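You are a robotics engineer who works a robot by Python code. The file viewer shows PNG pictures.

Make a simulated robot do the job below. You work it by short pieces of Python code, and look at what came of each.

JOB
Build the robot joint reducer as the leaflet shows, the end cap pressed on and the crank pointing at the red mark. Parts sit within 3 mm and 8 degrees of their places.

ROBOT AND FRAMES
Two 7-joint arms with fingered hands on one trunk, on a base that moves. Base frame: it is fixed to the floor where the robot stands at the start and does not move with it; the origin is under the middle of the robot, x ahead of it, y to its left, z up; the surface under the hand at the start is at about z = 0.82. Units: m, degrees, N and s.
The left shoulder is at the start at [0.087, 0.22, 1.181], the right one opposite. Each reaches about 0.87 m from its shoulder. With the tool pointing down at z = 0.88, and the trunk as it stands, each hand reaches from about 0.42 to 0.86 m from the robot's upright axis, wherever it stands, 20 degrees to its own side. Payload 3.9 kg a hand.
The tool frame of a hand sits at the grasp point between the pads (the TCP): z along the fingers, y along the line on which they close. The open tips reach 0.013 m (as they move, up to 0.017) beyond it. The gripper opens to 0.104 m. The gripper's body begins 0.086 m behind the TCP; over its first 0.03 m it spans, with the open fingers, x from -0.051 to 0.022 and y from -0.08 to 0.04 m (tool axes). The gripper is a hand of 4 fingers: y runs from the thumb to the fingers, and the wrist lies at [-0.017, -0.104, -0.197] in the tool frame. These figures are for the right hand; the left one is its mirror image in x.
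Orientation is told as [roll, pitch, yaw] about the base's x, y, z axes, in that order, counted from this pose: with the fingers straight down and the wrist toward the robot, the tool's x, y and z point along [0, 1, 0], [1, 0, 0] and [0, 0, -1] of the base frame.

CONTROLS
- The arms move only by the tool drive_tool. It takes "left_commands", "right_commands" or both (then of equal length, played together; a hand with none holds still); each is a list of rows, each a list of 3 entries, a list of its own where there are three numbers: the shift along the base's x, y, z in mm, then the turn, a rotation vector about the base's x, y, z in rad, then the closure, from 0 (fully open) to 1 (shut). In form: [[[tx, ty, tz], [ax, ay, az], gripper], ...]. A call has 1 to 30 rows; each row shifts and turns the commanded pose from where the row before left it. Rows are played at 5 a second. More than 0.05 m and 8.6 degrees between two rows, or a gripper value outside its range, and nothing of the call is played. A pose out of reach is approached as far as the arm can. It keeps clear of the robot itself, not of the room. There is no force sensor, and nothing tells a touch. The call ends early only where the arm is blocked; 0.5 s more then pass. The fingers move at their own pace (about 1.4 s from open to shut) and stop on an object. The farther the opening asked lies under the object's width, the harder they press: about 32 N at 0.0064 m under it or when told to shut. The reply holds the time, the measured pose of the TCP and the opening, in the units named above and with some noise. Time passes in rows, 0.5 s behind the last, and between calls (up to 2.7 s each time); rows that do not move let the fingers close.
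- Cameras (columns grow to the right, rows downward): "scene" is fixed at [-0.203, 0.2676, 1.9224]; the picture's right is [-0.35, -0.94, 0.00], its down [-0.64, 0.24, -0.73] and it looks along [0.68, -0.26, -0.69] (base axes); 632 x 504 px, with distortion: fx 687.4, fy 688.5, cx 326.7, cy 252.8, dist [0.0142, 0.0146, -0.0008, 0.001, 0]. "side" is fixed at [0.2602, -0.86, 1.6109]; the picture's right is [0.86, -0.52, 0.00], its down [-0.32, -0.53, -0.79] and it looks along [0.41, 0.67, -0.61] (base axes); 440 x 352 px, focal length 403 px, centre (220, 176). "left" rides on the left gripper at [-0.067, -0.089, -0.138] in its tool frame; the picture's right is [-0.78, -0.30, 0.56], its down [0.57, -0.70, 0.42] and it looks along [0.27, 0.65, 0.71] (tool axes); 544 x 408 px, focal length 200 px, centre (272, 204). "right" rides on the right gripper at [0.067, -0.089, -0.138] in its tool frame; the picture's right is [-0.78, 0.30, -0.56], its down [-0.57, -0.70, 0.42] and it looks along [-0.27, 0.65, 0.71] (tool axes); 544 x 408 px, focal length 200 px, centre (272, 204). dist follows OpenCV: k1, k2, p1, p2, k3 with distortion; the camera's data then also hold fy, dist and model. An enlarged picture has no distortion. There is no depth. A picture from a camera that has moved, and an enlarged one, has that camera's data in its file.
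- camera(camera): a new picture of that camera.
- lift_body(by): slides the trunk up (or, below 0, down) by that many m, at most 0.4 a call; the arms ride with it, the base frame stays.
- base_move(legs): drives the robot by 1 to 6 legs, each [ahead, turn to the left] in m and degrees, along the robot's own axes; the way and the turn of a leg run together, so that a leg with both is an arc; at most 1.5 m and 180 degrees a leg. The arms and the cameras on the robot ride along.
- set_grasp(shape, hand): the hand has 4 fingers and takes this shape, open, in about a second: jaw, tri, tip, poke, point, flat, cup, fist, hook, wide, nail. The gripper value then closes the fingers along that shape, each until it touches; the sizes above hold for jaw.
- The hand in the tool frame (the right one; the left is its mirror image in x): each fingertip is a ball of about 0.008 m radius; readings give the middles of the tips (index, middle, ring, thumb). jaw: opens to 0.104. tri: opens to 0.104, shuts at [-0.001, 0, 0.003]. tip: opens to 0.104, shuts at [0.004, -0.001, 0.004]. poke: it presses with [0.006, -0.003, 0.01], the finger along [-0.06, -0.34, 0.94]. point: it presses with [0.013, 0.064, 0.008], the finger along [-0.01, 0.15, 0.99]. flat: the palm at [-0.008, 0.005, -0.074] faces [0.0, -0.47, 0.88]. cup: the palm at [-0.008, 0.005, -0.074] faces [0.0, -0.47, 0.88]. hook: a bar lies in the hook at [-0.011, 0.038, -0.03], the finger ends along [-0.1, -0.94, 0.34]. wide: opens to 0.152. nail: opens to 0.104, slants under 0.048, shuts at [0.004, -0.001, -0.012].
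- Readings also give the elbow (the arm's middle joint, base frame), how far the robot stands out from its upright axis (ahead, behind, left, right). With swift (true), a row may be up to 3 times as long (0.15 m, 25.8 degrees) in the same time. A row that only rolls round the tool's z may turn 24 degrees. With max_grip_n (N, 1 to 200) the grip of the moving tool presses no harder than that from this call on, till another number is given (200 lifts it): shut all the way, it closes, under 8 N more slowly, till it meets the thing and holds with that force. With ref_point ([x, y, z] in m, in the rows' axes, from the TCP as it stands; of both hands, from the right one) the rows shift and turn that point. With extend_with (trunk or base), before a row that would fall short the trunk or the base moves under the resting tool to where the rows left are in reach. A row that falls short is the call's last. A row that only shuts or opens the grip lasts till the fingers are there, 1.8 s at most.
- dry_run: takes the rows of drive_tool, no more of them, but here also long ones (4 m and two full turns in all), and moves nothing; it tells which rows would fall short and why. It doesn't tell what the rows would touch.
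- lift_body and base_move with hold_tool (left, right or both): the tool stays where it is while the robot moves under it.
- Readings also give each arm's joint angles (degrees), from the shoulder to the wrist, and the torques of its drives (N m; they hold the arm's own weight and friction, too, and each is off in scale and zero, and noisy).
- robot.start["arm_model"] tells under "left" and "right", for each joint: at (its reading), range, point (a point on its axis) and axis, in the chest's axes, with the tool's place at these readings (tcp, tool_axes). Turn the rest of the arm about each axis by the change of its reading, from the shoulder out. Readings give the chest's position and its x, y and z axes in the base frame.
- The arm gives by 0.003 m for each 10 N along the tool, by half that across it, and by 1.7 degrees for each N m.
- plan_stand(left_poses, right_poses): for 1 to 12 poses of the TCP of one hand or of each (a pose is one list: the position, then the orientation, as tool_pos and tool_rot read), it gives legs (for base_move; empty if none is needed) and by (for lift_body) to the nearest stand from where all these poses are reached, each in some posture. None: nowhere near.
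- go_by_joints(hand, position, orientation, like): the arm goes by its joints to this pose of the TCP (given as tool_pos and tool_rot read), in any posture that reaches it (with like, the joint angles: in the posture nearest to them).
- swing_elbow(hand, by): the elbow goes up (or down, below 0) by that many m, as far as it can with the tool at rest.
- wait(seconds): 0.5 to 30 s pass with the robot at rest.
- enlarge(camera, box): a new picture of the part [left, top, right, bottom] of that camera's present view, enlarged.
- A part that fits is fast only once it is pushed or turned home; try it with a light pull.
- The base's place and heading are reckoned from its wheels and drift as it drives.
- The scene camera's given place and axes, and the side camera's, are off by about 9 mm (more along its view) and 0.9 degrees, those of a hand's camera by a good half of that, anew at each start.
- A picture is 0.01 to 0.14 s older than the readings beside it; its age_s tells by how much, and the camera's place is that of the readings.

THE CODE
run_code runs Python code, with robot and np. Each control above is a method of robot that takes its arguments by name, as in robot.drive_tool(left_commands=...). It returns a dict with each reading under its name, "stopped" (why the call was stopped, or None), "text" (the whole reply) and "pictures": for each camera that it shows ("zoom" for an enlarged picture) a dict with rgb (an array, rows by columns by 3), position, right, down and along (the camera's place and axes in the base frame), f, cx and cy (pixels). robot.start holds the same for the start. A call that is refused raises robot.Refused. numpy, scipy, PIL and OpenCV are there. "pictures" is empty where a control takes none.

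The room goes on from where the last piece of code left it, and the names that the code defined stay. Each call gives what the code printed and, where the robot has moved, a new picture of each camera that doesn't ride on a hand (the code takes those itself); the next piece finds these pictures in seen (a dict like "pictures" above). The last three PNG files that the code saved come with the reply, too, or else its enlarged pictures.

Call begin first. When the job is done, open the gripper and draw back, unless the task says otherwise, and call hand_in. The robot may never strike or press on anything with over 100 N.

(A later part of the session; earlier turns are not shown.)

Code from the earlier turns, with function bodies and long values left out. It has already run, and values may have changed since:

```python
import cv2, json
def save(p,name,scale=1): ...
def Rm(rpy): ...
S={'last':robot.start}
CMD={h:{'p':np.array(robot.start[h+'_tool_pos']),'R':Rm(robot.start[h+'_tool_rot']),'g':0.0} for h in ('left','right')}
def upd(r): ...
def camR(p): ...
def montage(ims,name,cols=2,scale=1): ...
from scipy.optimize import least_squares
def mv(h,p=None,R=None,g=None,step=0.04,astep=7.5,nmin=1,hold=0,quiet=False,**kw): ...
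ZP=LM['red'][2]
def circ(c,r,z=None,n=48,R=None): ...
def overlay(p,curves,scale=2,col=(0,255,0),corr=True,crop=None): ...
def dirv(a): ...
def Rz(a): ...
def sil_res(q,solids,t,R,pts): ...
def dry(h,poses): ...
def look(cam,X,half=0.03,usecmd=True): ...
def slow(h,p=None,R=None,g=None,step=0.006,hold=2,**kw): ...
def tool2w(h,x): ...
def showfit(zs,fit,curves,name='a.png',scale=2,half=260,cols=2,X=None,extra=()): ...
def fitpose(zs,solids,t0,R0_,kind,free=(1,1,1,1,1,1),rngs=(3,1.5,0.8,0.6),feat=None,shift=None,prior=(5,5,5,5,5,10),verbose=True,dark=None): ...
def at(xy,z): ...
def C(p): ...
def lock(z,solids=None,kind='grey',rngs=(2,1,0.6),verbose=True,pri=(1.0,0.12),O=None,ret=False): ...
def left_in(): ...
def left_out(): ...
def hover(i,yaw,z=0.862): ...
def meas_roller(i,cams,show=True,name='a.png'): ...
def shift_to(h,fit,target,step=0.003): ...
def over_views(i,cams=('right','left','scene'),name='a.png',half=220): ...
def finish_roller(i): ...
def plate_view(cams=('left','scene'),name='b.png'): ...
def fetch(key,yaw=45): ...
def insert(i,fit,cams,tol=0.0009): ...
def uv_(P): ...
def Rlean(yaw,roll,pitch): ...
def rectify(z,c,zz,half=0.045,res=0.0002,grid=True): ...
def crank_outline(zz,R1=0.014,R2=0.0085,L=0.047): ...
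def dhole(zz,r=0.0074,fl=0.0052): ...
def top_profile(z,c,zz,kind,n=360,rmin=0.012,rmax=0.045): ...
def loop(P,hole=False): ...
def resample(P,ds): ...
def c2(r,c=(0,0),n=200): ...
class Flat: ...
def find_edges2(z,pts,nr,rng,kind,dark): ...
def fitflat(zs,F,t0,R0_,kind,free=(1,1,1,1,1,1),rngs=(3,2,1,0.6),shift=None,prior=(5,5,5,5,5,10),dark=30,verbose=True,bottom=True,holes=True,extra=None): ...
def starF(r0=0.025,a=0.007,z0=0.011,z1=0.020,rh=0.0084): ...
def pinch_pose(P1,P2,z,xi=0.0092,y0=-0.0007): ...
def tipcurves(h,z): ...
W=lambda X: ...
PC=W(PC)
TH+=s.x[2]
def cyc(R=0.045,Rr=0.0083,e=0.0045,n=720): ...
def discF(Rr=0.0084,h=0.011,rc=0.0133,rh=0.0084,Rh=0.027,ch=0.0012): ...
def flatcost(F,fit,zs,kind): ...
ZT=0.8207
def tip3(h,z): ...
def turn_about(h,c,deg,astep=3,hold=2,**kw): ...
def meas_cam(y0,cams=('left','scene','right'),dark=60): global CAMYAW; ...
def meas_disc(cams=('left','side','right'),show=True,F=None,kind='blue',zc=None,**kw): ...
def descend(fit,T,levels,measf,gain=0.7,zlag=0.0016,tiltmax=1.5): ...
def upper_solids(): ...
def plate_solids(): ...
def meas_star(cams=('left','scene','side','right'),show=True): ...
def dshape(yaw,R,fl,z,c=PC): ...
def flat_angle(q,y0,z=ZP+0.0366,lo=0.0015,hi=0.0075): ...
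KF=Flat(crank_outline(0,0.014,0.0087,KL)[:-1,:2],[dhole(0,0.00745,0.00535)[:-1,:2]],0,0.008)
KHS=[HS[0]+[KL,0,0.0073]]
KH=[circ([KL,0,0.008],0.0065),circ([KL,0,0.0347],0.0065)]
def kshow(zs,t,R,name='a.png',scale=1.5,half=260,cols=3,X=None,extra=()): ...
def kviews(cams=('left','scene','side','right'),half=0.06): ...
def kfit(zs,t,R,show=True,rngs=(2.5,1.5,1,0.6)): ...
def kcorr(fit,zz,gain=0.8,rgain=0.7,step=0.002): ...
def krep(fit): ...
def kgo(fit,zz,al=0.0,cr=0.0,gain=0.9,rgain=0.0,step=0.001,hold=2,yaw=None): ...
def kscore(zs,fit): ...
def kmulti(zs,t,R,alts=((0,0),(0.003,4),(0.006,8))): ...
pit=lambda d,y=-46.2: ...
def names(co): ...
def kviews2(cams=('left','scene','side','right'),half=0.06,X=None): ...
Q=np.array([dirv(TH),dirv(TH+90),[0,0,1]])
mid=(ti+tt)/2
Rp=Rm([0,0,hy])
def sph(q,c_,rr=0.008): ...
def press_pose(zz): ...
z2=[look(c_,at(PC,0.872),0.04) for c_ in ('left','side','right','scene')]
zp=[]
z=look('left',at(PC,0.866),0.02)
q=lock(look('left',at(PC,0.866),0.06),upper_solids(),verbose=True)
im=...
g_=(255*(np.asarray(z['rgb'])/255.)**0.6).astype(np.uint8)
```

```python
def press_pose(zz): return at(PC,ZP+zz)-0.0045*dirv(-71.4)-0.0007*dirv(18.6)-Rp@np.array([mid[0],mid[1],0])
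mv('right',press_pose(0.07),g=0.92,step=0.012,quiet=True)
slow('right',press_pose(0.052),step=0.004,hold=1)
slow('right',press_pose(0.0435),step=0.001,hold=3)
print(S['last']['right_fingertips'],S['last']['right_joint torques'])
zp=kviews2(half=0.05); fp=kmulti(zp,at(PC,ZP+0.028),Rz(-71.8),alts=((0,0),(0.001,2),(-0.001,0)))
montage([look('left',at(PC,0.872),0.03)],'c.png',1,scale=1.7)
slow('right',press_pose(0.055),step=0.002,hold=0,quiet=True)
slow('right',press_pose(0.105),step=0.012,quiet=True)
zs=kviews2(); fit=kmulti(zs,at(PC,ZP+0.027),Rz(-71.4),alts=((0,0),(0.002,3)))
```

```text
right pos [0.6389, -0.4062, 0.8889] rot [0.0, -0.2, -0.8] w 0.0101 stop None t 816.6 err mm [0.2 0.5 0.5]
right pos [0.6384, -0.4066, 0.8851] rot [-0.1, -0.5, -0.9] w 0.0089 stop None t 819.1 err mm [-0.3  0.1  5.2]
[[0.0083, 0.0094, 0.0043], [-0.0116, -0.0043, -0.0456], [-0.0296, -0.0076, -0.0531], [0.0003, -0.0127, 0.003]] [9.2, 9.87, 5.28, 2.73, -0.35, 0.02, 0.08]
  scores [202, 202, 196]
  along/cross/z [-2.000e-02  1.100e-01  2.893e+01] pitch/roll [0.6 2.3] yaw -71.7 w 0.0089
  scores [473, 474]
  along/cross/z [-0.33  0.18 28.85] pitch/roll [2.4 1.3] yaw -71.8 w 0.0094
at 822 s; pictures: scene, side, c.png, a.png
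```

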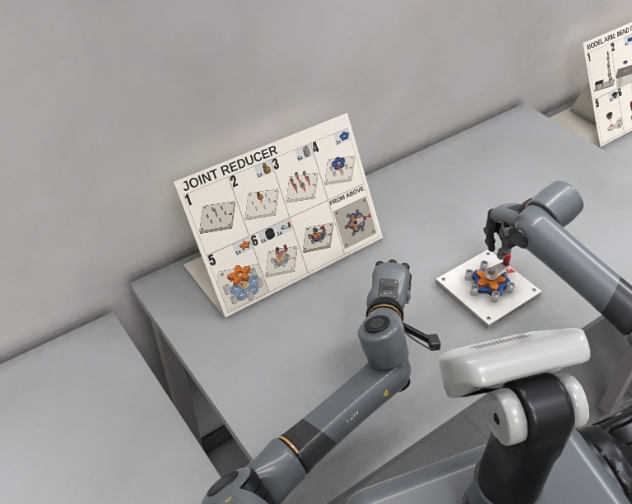

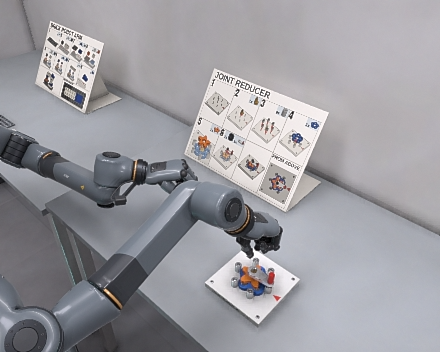

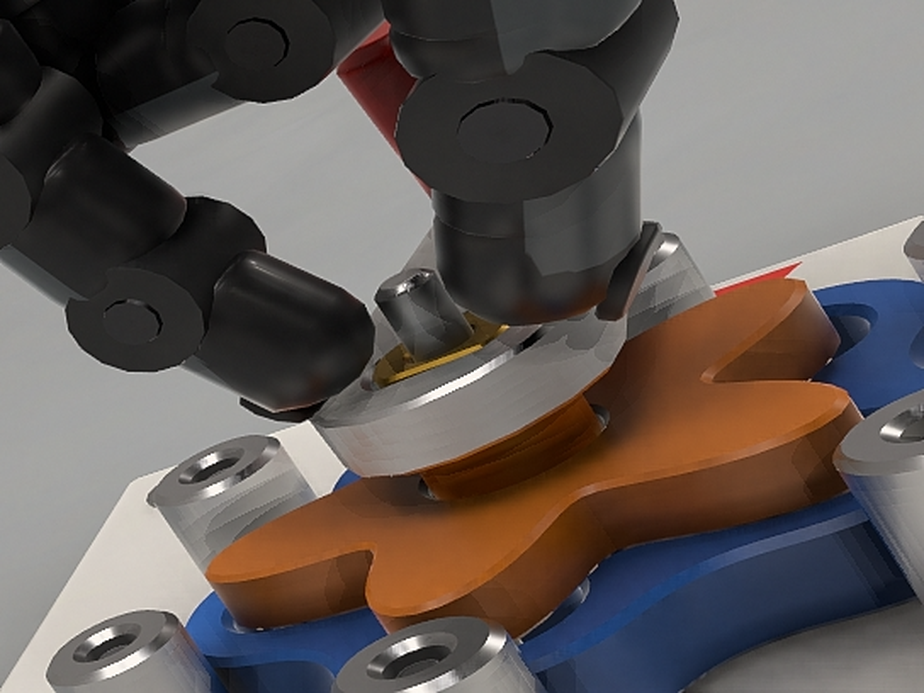

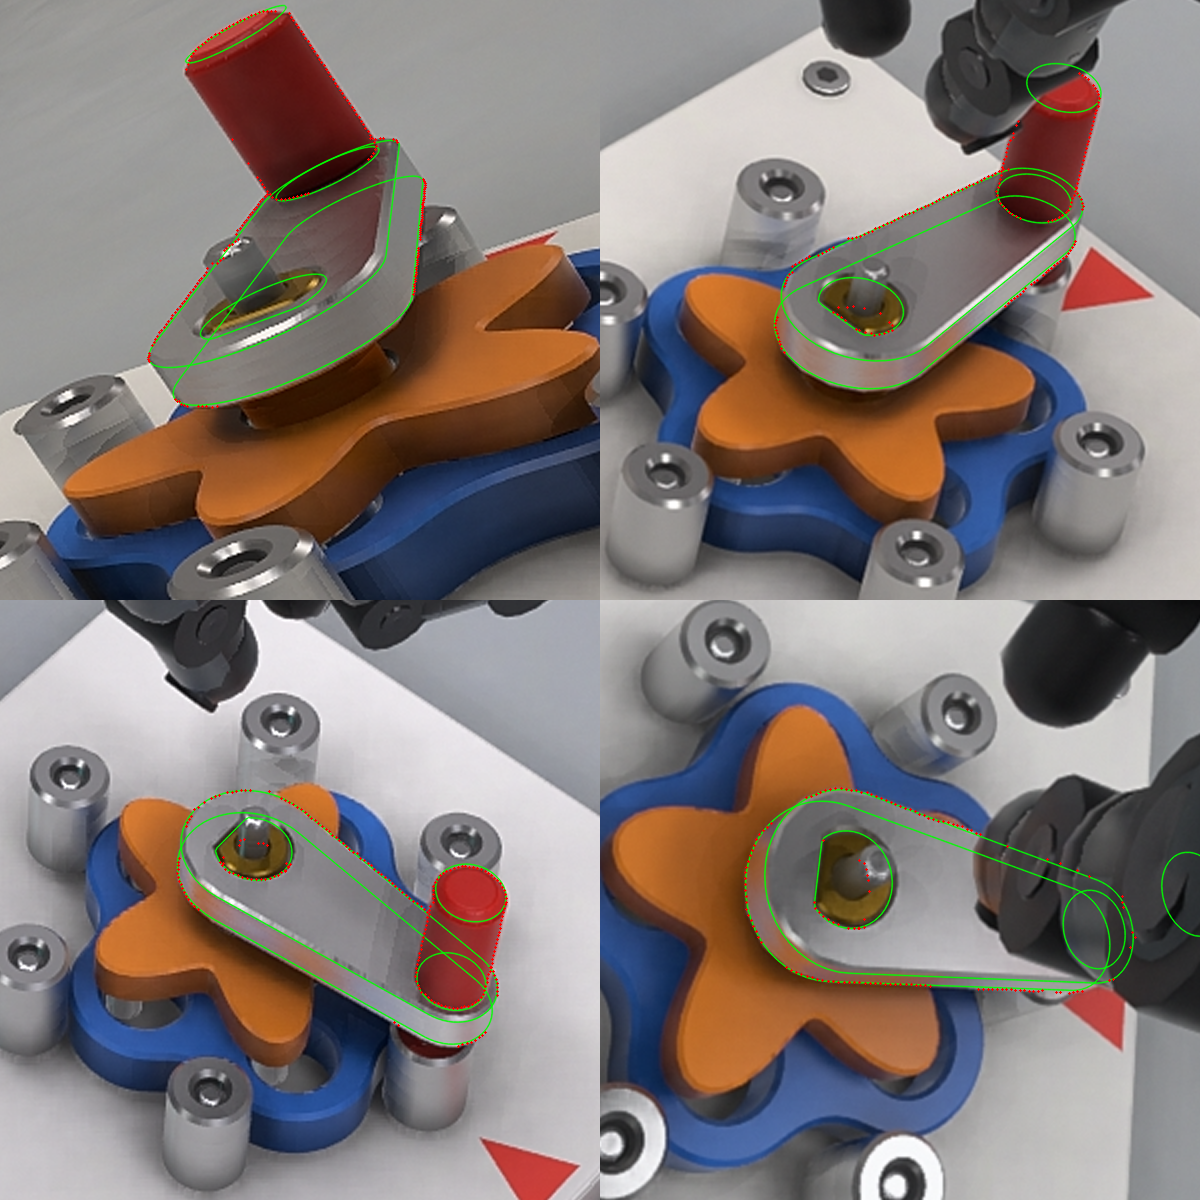

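```python
def topview(yaw=10,zt=0.90):
    Rv=Rm([0,0,yaw]); pv=at(PC+0.0*dirv(TH)[:len(PC)],zt)-Rv@np.array([0.067,-0.089,0])
    if CMD['right']['p'][2]<0.93: mv('right',at(CMD['right']['p'],0.94),step=0.015,quiet=True)
    mv('right',at(pv,max(zt,0.935)),Rv,step=0.025,quiet=True); slow('right',pv,step=0.012,quiet=True)
def topshot(name='a.png'):
    zw=look('right',at(PC,0.86)+0.012*dirv(TH),0.075); qw=lock(zw,upper_solids(),verbose=False,rngs=(3,1.5,0.6))
    zn=look('right',at(PC,0.873),0.02); qn=C(zn); dq=camR(qw)@camR(C(zw)).T
    Rn=camR(qw); qn=dict(qn,position=qw['position'],right=Rn[0],down=Rn[1],along=Rn[2],locked=True) if np.allclose(camR(C(zw)),camR(qn),atol=1e-3) else qn
    return qw,qn
topview()
qw,qn=topshot()
ang=[flat_angle(qn,-70,z=ZP+0.0368,lo=0.0034,hi=0.0052),flat_angle(qn,-70,z=ZP+0.0368,lo=0.004,hi=0.007)]; print(ang)
im1=rectify(qn,PC,ZP+0.0368,half=0.016,res=0.00004,grid=False).copy()
im2=rectify(qw,PC,ZP+0.0,half=0.08,res=0.0002,grid=False).copy()
cv2.line(im2,(400,400),(int(400+400*np.cos(np.radians(TH))),int(400-400*np.sin(np.radians(TH)))),(0,255,0),1,cv2.LINE_AA)
montage([im1,im2],'a.png',2)
```

```text
[np.float64(-78.0), np.float64(-71.75)]
at 825 s; pictures: scene, side, a.png
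```

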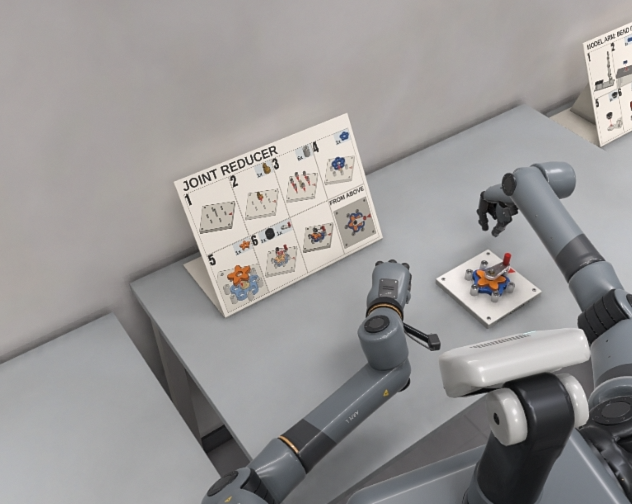

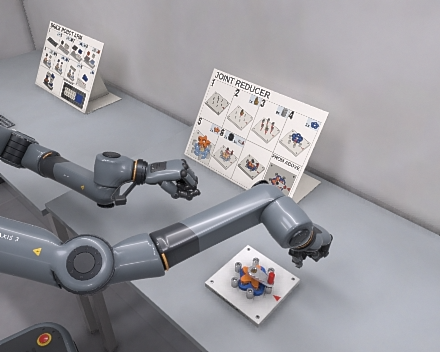

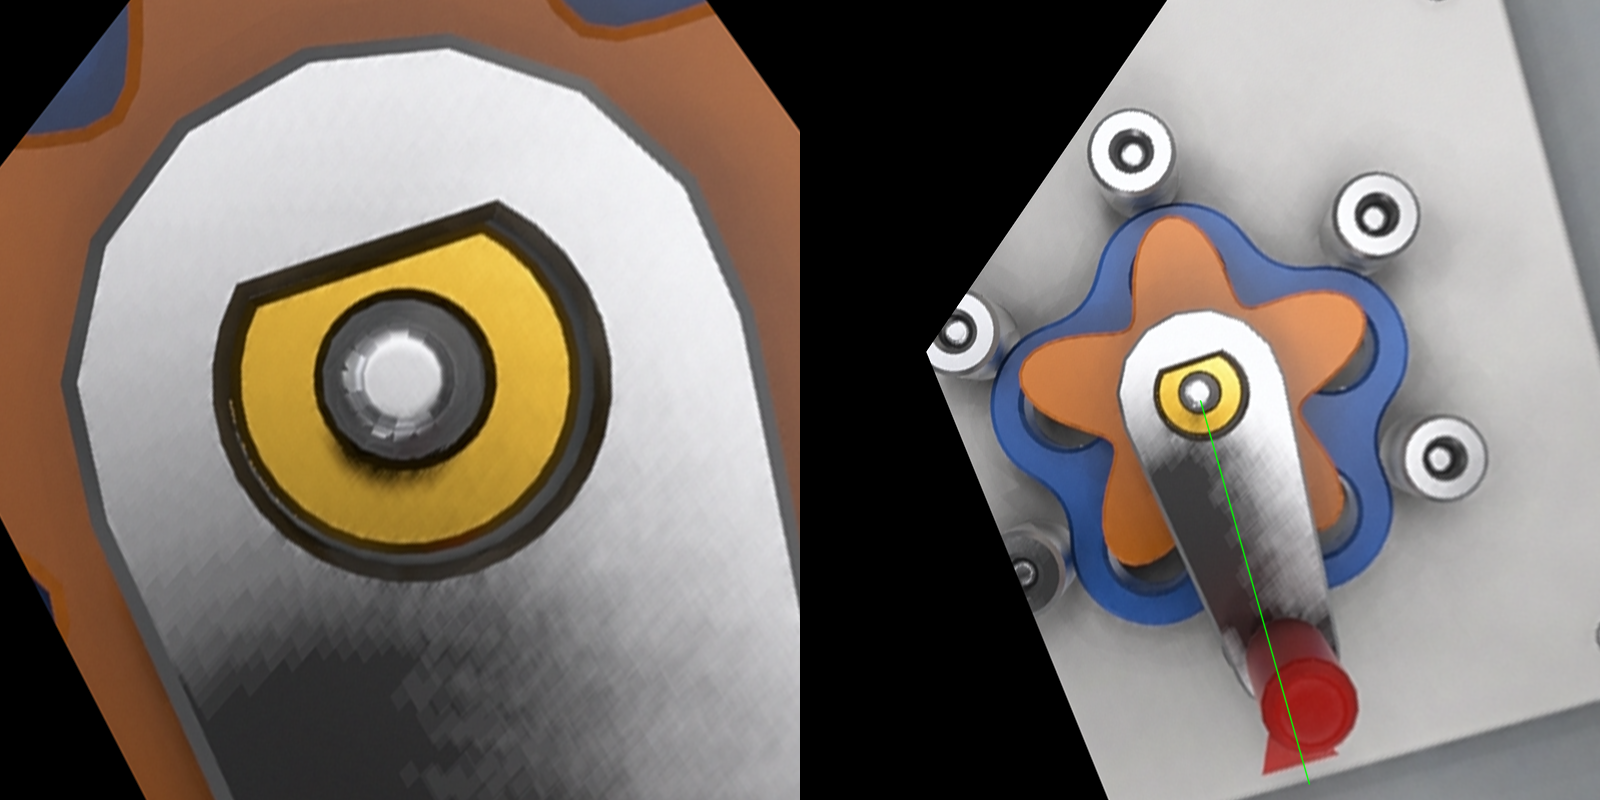

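```python
mv('right',at(CMD['right']['p'],0.94),step=0.015,g=0.63,quiet=True)
Rn_=Rm([0,0,TH+90]); Hn=at(PC,0)+0.0468*dirv(-71.8)
ti=np.array([0.0097,0.026,0])
def nudge_pose(gap,zz): return at(Hn,ZP+zz)+(0.0145+gap)*Q[1]-Rn_@ti
mv('right',nudge_pose(0.005,0.10),Rn_,step=0.02,quiet=True)
slow('right',nudge_pose(0.005,0.054),step=0.008); print(S['last']['right_fingertips'])
def kyaw(fit,cams=('left','scene','side','right')):
    zs=kviews2(cams); f=fitflat(zs,KF,fit[0],fit[1],'grey',dark=45,rngs=(2,1,0.6),extra=(KHS,'red',12),verbose=False); krep(f); return zs,f
yawof=lambda f: np.degrees(np.arctan2(f[1][1,0],f[1][0,0]))
for gap in np.arange(0.002,-0.0061,-0.0007):
    slow('right',nudge_pose(gap,0.054),step=0.001,quiet=True,hold=1)
    print(round(gap*1000,1),end=''); zs,fit=kyaw(fit,('left','side','scene'))
    if yawof(fit)<TH+0.45: break
showfit(zs,fit,KF.curves()+KH,scale=2,half=300,cols=3,X=fit[0]+fit[1]@np.array([0.025,0,0.01]))
```

```text
right pos [0.6498, -0.4622, 0.8914] rot [-0.1, 0.3, 16.0] w 0.0391 stop None t 829.1 err mm [-0.5  0.5  1. ]
[[0.009, 0.0261, 0.0037], [-0.0116, -0.0043, -0.0456], [-0.0296, -0.0076, -0.0531], [-0.0004, -0.0279, 0.0032]]
2.0  along/cross/z [-0.25 -0.08 28.7 ] pitch/roll [2.5 1.4] yaw -71.5 w 0.0391
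1.3  along/cross/z [-0.23 -0.06 28.69] pitch/roll [2.5 1.3] yaw -71.5 w 0.0391
0.6  along/cross/z [-3.300e-01  1.000e-02  2.878e+01] pitch/roll [2.7 0.1] yaw -72.0 w 0.0392
-0.1  along/cross/z [-0.52 -0.14 29.16] pitch/roll [ 3.2 -0.6] yaw -72.2 w 0.0392
-0.8  along/cross/z [-0.24  0.12 28.73] pitch/roll [ 2.1 -1.3] yaw -73.1 w 0.0392
-1.5  along/cross/z [-0.28  0.08 28.67] pitch/roll [ 1.7 -1.8] yaw -74.1 w 0.0393
at 835 s; pictures: scene, side, a.png
```

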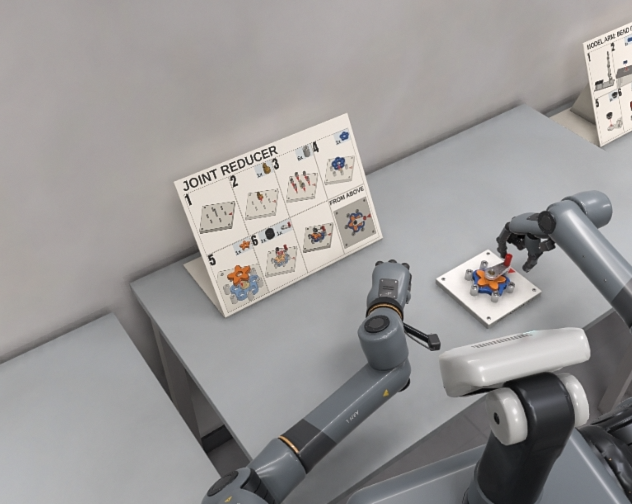

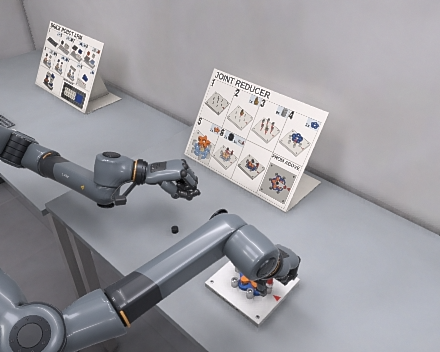

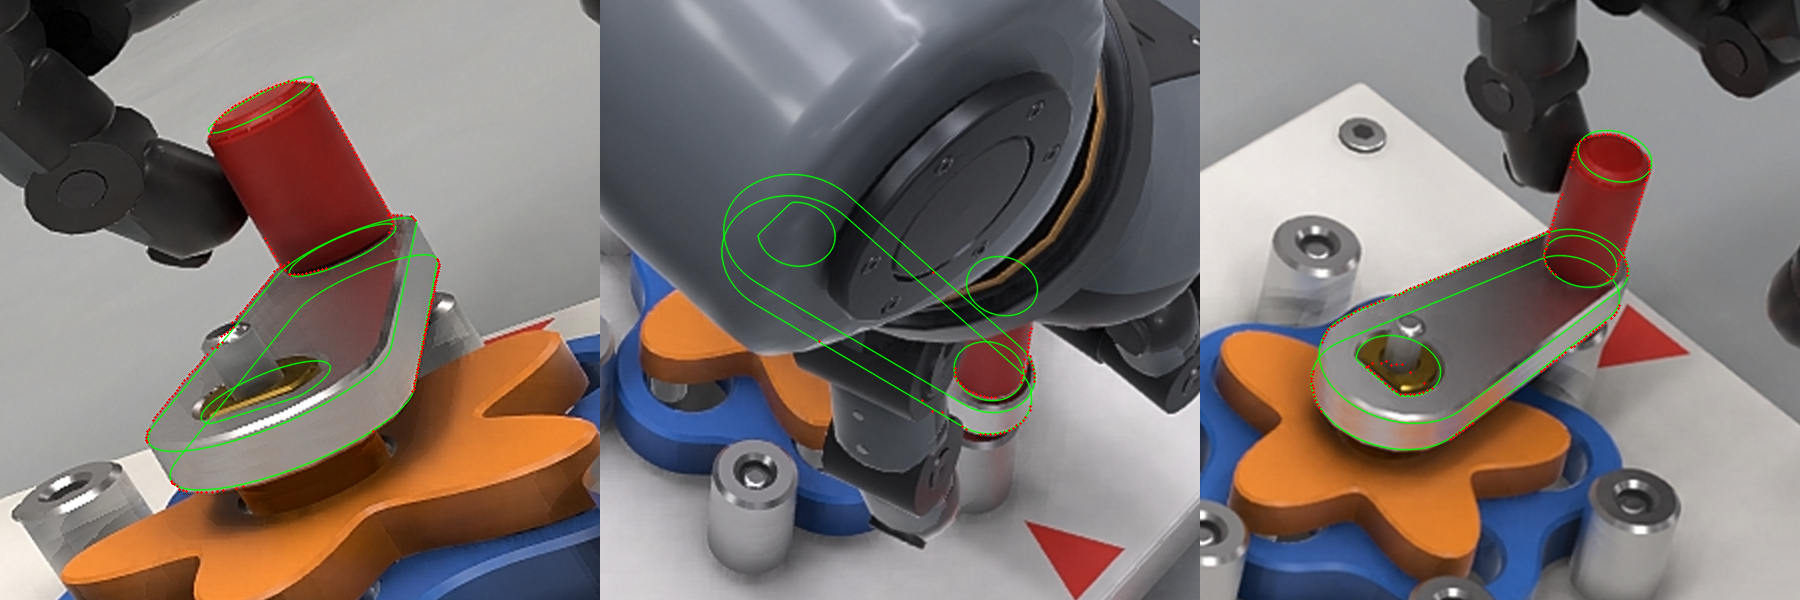

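```python
slow('right',nudge_pose(0.006,0.054),step=0.002,quiet=True,hold=0)
slow('right',nudge_pose(0.006,0.105),step=0.012,quiet=True,hold=0)
topview()
zs,fit=kyaw(fit)
qw,qn=topshot()
im1=rectify(qn,PC,ZP+0.0368,half=0.016,res=0.00005,grid=False).copy()
im2=rectify(qw,PC,ZP+0.0,half=0.08,res=0.00025,grid=False).copy()
cv2.line(im2,(320,320),(int(320+320*np.cos(np.radians(TH))),int(320-320*np.sin(np.radians(TH)))),(0,255,0),1,cv2.LINE_AA)
montage([im1,im2],'a.png',2)
left_out()
zcap=[look(c_,[0.56,-0.155,0.828],0.02) for c_ in ('scene','side')]
montage([cv2.resize((255*(np.asarray(z['rgb'])/255.)**0.6).astype(np.uint8)[100:-100,150:-150],None,fx=2.5,fy=2.5,interpolation=cv2.INTER_CUBIC) for z in zcap],'c.png',2)
```

```text
along/cross/z [-0.49  0.17 28.97] pitch/roll [ 3.7 -0.1] yaw -71.3 w 0.0392
at 844 s; pictures: scene, side, a.png, c.png
```

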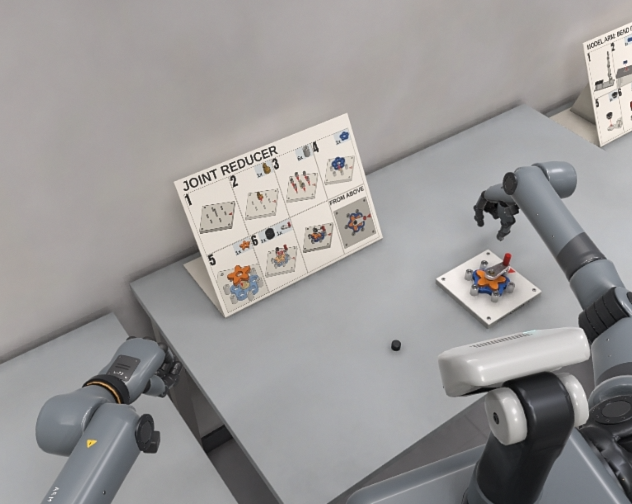

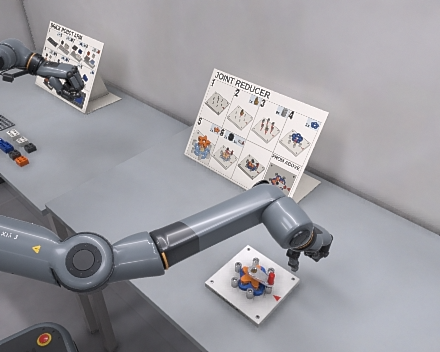

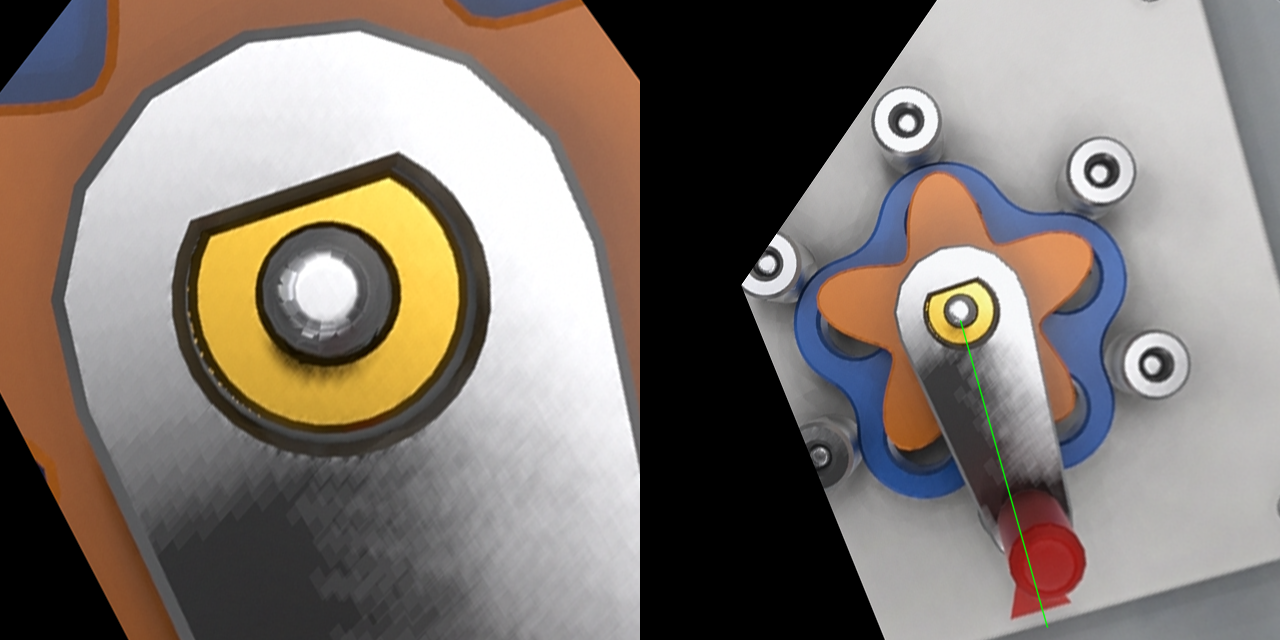

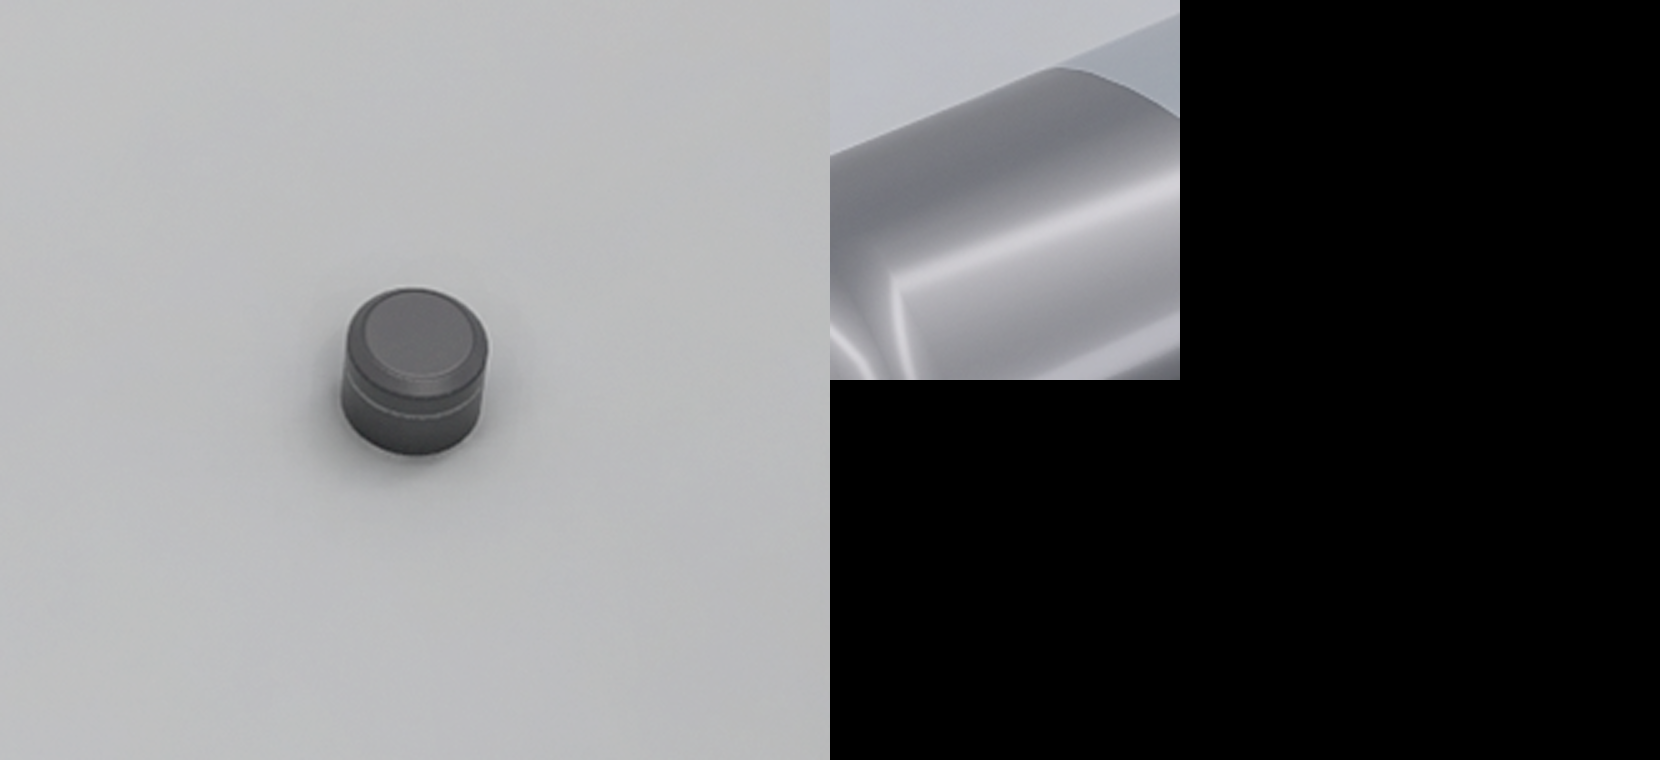

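```python
left_in()
mv('right',at(CMD['right']['p'],0.94),step=0.015,quiet=True)
mv('right',nudge_pose(0.005,0.10),Rn_,step=0.02,quiet=True)
slow('right',nudge_pose(0.005,0.052),step=0.008,quiet=True)
gap=-0.003
for it in range(6):
    slow('right',nudge_pose(gap,0.052),step=0.001,quiet=True,hold=2)
    print(round(gap*1000,1),'pushed',end=''); zs,f2=kyaw((fit[0],Rz(-71.8+np.degrees(gap/0.046)-0.5)),('left','side','scene'))
    slow('right',nudge_pose(gap+0.008,0.052),step=0.001,quiet=True,hold=2)
    print('     free  ',end=''); zs,fit=kyaw(fit,('left','side','scene'))
    e_=yawof(fit)-TH
    if e_<0.5: break
    gap-=min(0.0012,np.radians(e_)*0.046*0.85)
showfit(zs,fit,KF.curves()+KH,scale=2,half=300,cols=3,X=fit[0]+fit[1]@np.array([0.025,0,0.01]))
```

```text
-3.0 pushed  along/cross/z [-0.31  0.12 28.86] pitch/roll [ 2.  -2.3] yaw -74.8 w 0.0393
     free    along/cross/z [-0.46 -0.22 29.15] pitch/roll [3.9 0.2] yaw -71.6 w 0.0393
-4.2 pushed  along/cross/z [-0.26  0.2  28.82] pitch/roll [ 1.9 -2.3] yaw -76.5 w 0.0394
     free    along/cross/z [-0.35 -0.04 28.95] pitch/roll [3.6 0.5] yaw -73.2 w 0.0394
-4.8 pushed  along/cross/z [-0.26  0.21 28.86] pitch/roll [ 1.5 -2.8] yaw -76.7 w 0.0394
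     free    along/cross/z [-3.800e-01 -1.000e-02  2.898e+01] pitch/roll [3.8 0.4] yaw -73.5 w 0.0389
-5.3 pushed  along/cross/z [-0.21  0.16 28.82] pitch/roll [ 1.5 -2.4] yaw -77.3 w 0.0389
     free    along/cross/z [-3.6e-01  1.0e-02  2.9e+01] pitch/roll [3.7 0.2] yaw -73.8 w 0.0389
at 871 s; pictures: scene, side, a.png
```

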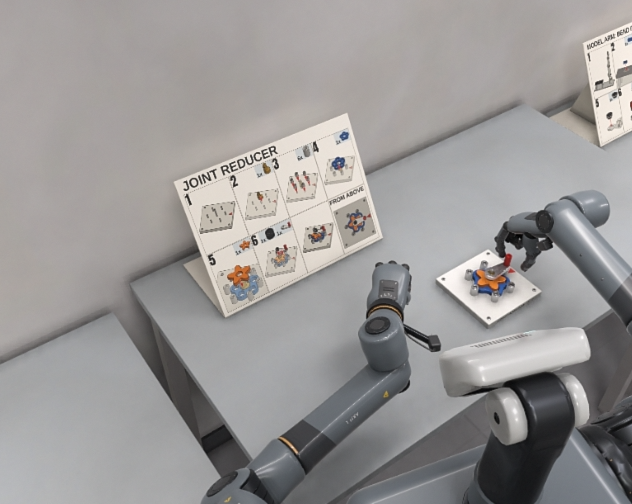

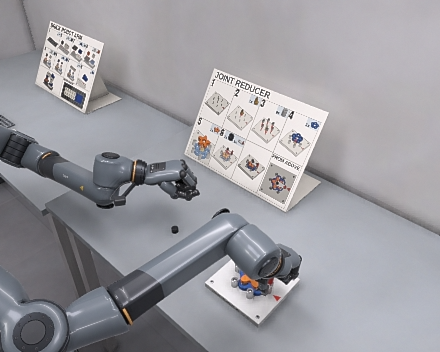

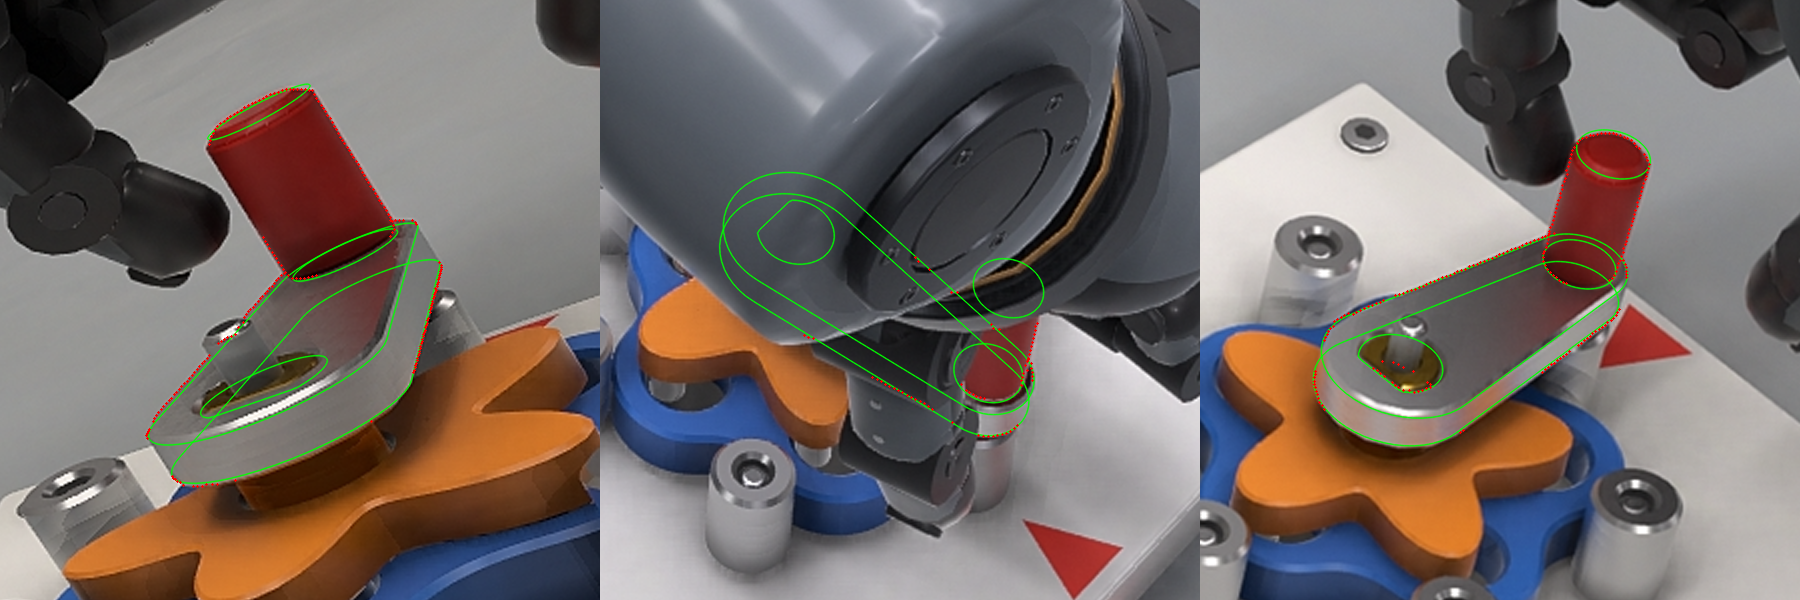

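```python
slow('right',CMD['right']['p']+0.002*Q[1]+[0,0,0.056],step=0.012,quiet=True,hold=0)
left_out()
upd(robot.set_grasp(shape='tri',hand='right')); CMD['right']['g']=0
dry('right',[(np.array([0.56,-0.155,0.92]),Rm([0,0,30])),(np.array([0.56,-0.155,0.834]),Rm([0,0,30]))])
mv('right',[0.60,-0.28,0.95],Rm([0,0,25]),g=0.5,step=0.03,quiet=True)
mv('right',[0.56,-0.155,0.90],Rm([0,0,30]),g=0.5,step=0.025,hold=2)
zcap=[look(c_,[0.56,-0.155,0.828],0.025) for c_ in ('scene','side','right')]
montage([(255*(np.asarray(z['rgb'])/255.)**0.6).astype(np.uint8) for z in zcap],'c.png',3)
```

```text
3 every row is in reach
right fingertips at the last pose, as now bent (base frame): [[0.606, -0.116, 0.832], [0.616, -0.137, 0.831], [0.57, -0.186, 0.888], [0.509, -0.187, 0.833]]
right pos [0.5609, -0.1562, 0.9016] rot [-0.1, -0.4, 30.3] w 0.0514 stop None t 881.0 err mm [ 0.9 -1.2  1.6]
at 881 s; pictures: scene, side, c.png
```

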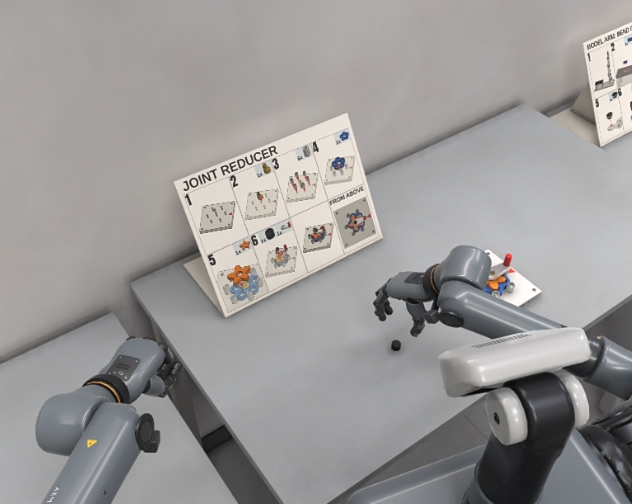

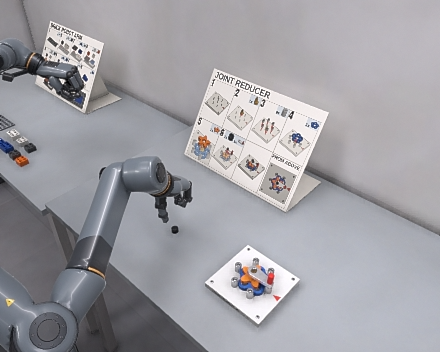

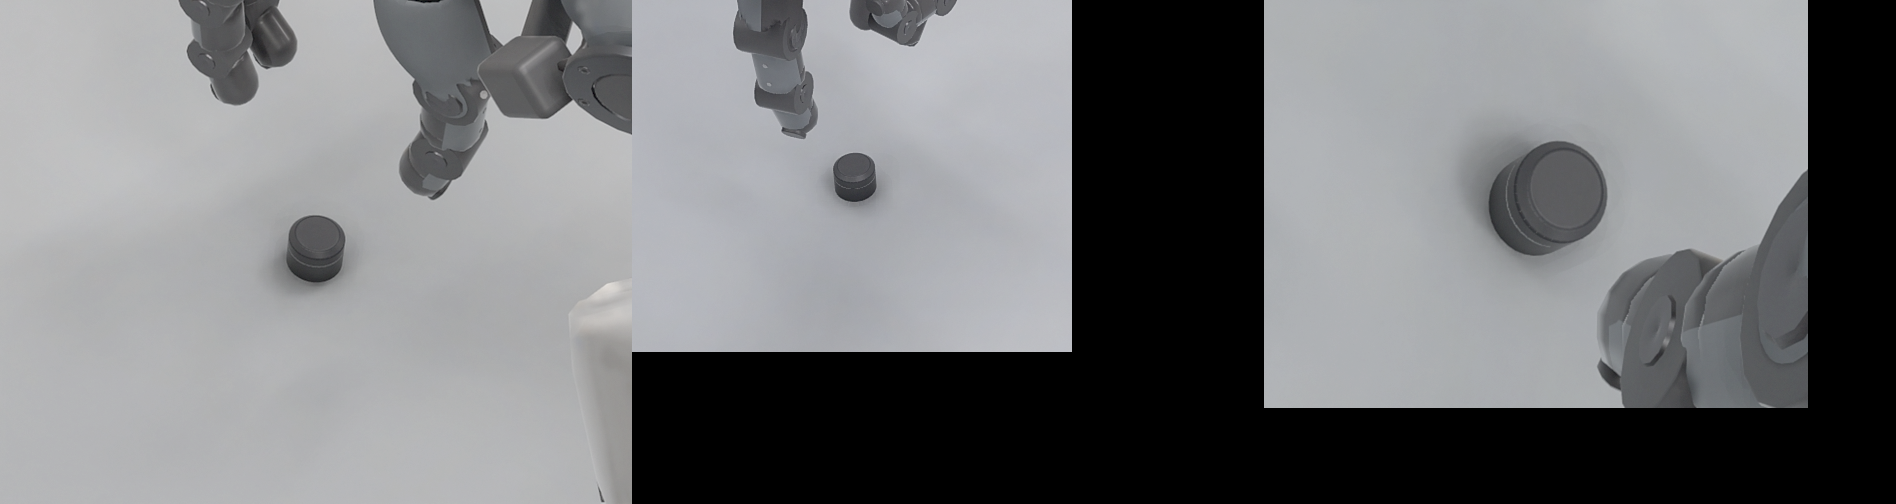

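```python
def cap_solid(r_=0.0095,h_=0.015,ct=0.002,cb=0.0005):
    return [np.concatenate([circ([0,0,0],r_-cb)[:-1],circ([0,0,cb],r_)[:-1],circ([0,0,h_-ct],r_)[:-1],circ([0,0,h_],r_-ct)[:-1]])]
def cap_curves(r_,h_,ct): return [circ([0,0,0.0005],r_),circ([0,0,h_-ct],r_),circ([0,0,h_],r_-ct)]
fc=fitpose(zcap,cap_solid(),at([0.56,-0.155],ZT),np.eye(3),'black',free=(1,1,1,0,0,0),dark=45,rngs=(4,2,1,0.8),shift={'right':3})
qs=[q for q,E in fc[2]]; Es=[E for q,E in fc[2]]
def fcap(x): return np.concatenate([sil_res(q,cap_solid(x[3]/1000,x[4]/1000,x[5]/1000),fc[0]+x[:3]/1000,np.eye(3),E) for q,E in zip(qs,Es)]+[[(x[5]-2)*1.0]])
s_=least_squares(fcap,[0.01,0.01,0.01,9.5,15,2],loss='soft_l1',f_scale=0.2); print(s_.x.round(2),fc[0]+s_.x[:3]/1000)
CR,CH_,CT=s_.x[3:]/1000; CS=cap_solid(CR,CH_,CT); CCV=cap_curves(CR,CH_,CT)
fc=fitpose(zcap,CS,fc[0],np.eye(3),'black',free=(1,1,1,0,0,0),dark=45,rngs=(2,1,0.6),shift={'right':3})
showfit(zcap,fc,CCV,scale=3,half=220,cols=3)
zl=robot.enlarge(camera='scene',box=[255,205,385,295])['pictures']['zoom']; save({'rgb':zl['rgb']},'c.png',2)
```

```text
t [ 0.5617 -0.1555  0.8203] yaw 0.0 axis tilt xy [0. 0.] sd [ 0.16  0.14  0.22  5.    5.   10.  ] n [104, 77, 118] shift [ 0.  -0.1 -0.1  0.  -0.6  0.3]
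[-0.02 -0.    0.15  9.41 14.78  2.  ] [ 0.56169289 -0.15547779  0.82043718]
t [ 0.5616 -0.1555  0.8205] yaw 0.0 axis tilt xy [0. 0.] sd [ 0.15  0.14  0.21  5.    5.   10.  ] n [103, 76, 118] shift [-0.  -0.  -0.   0.  -0.6  0.3]
at 881 s; pictures: a.png, c.png
```

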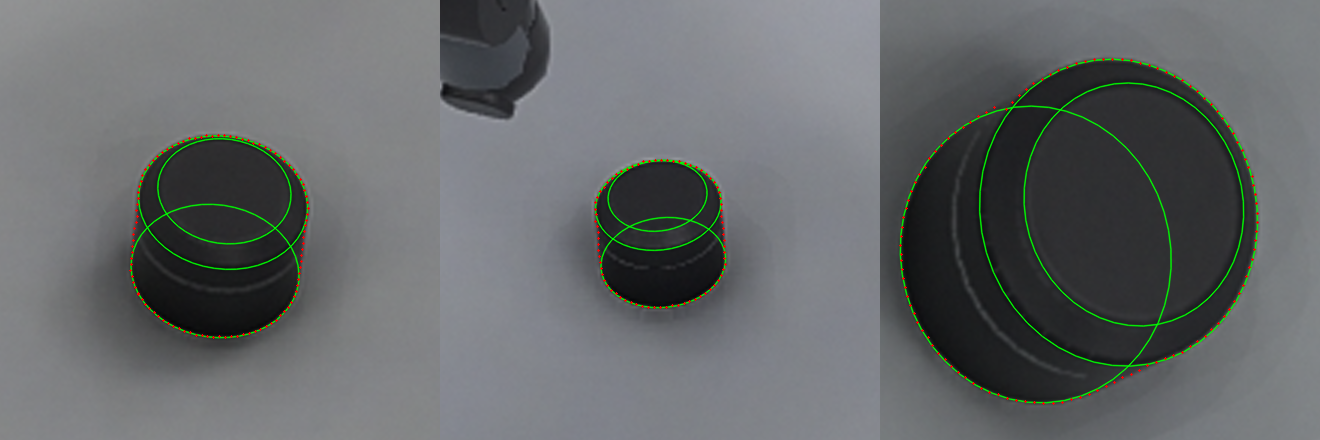

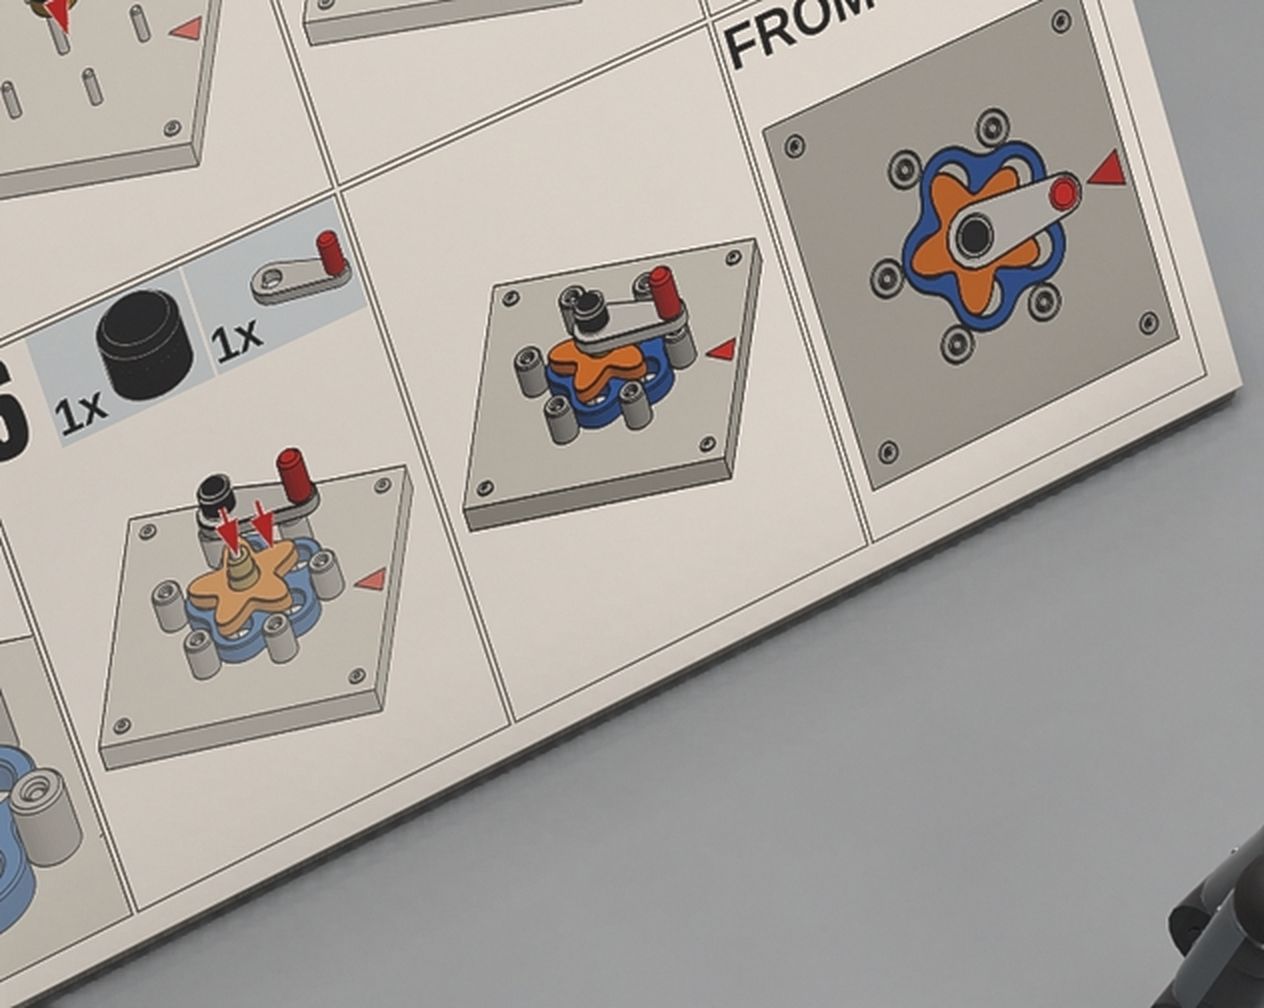

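```python
C0=fc[0].copy(); Rg=Rm([0,0,30]); pg=at(C0,ZT+0.0132)-Rg@np.array([-0.0025,-0.001,0])
slow('right',pg+[0,0,0.025],Rg,g=0.62,step=0.012,quiet=True)
slow('right',pg+[0,0,0.006],step=0.005,quiet=True)
slow('right',pg,step=0.002)
zs=[look(c_,C0+[0,0,0.008],0.035) for c_ in ('scene','side','right')]
f2=fitpose(zs,CS,C0,np.eye(3),'black',free=(0,0,0,0,0,0),dark=45,rngs=(3,1.5,0.6),shift={'right':3})
ft=S['last']['right_fingertips']; print(ft)
montage([overlay(z,[sph(C(z),tool2w('right',np.array(ft[i]))) for i in (0,1,3)],1) for z in zs],'a.png',3)
```

```text
right pos [0.5605, -0.1544, 0.8341] rot [-0.1, -0.4, 30.3] w 0.0367 stop None t 884.7 err mm [-0.8 -1.6  0.2]
t [ 0.5616 -0.1555  0.8205] yaw 0.0 axis tilt xy [0. 0.] sd [ 5.  5.  5.  5.  5. 10.] n [103, 76, 116] shift [-0.  -0.  -0.   0.  -0.6 -0.8]
[[0.0089, 0.0271, 0.0045], [-0.0115, 0.027, 0.0038], [-0.0293, -0.0067, -0.0541], [0.0003, -0.0282, 0.0025]]
at 885 s; pictures: scene, side, a.png
```

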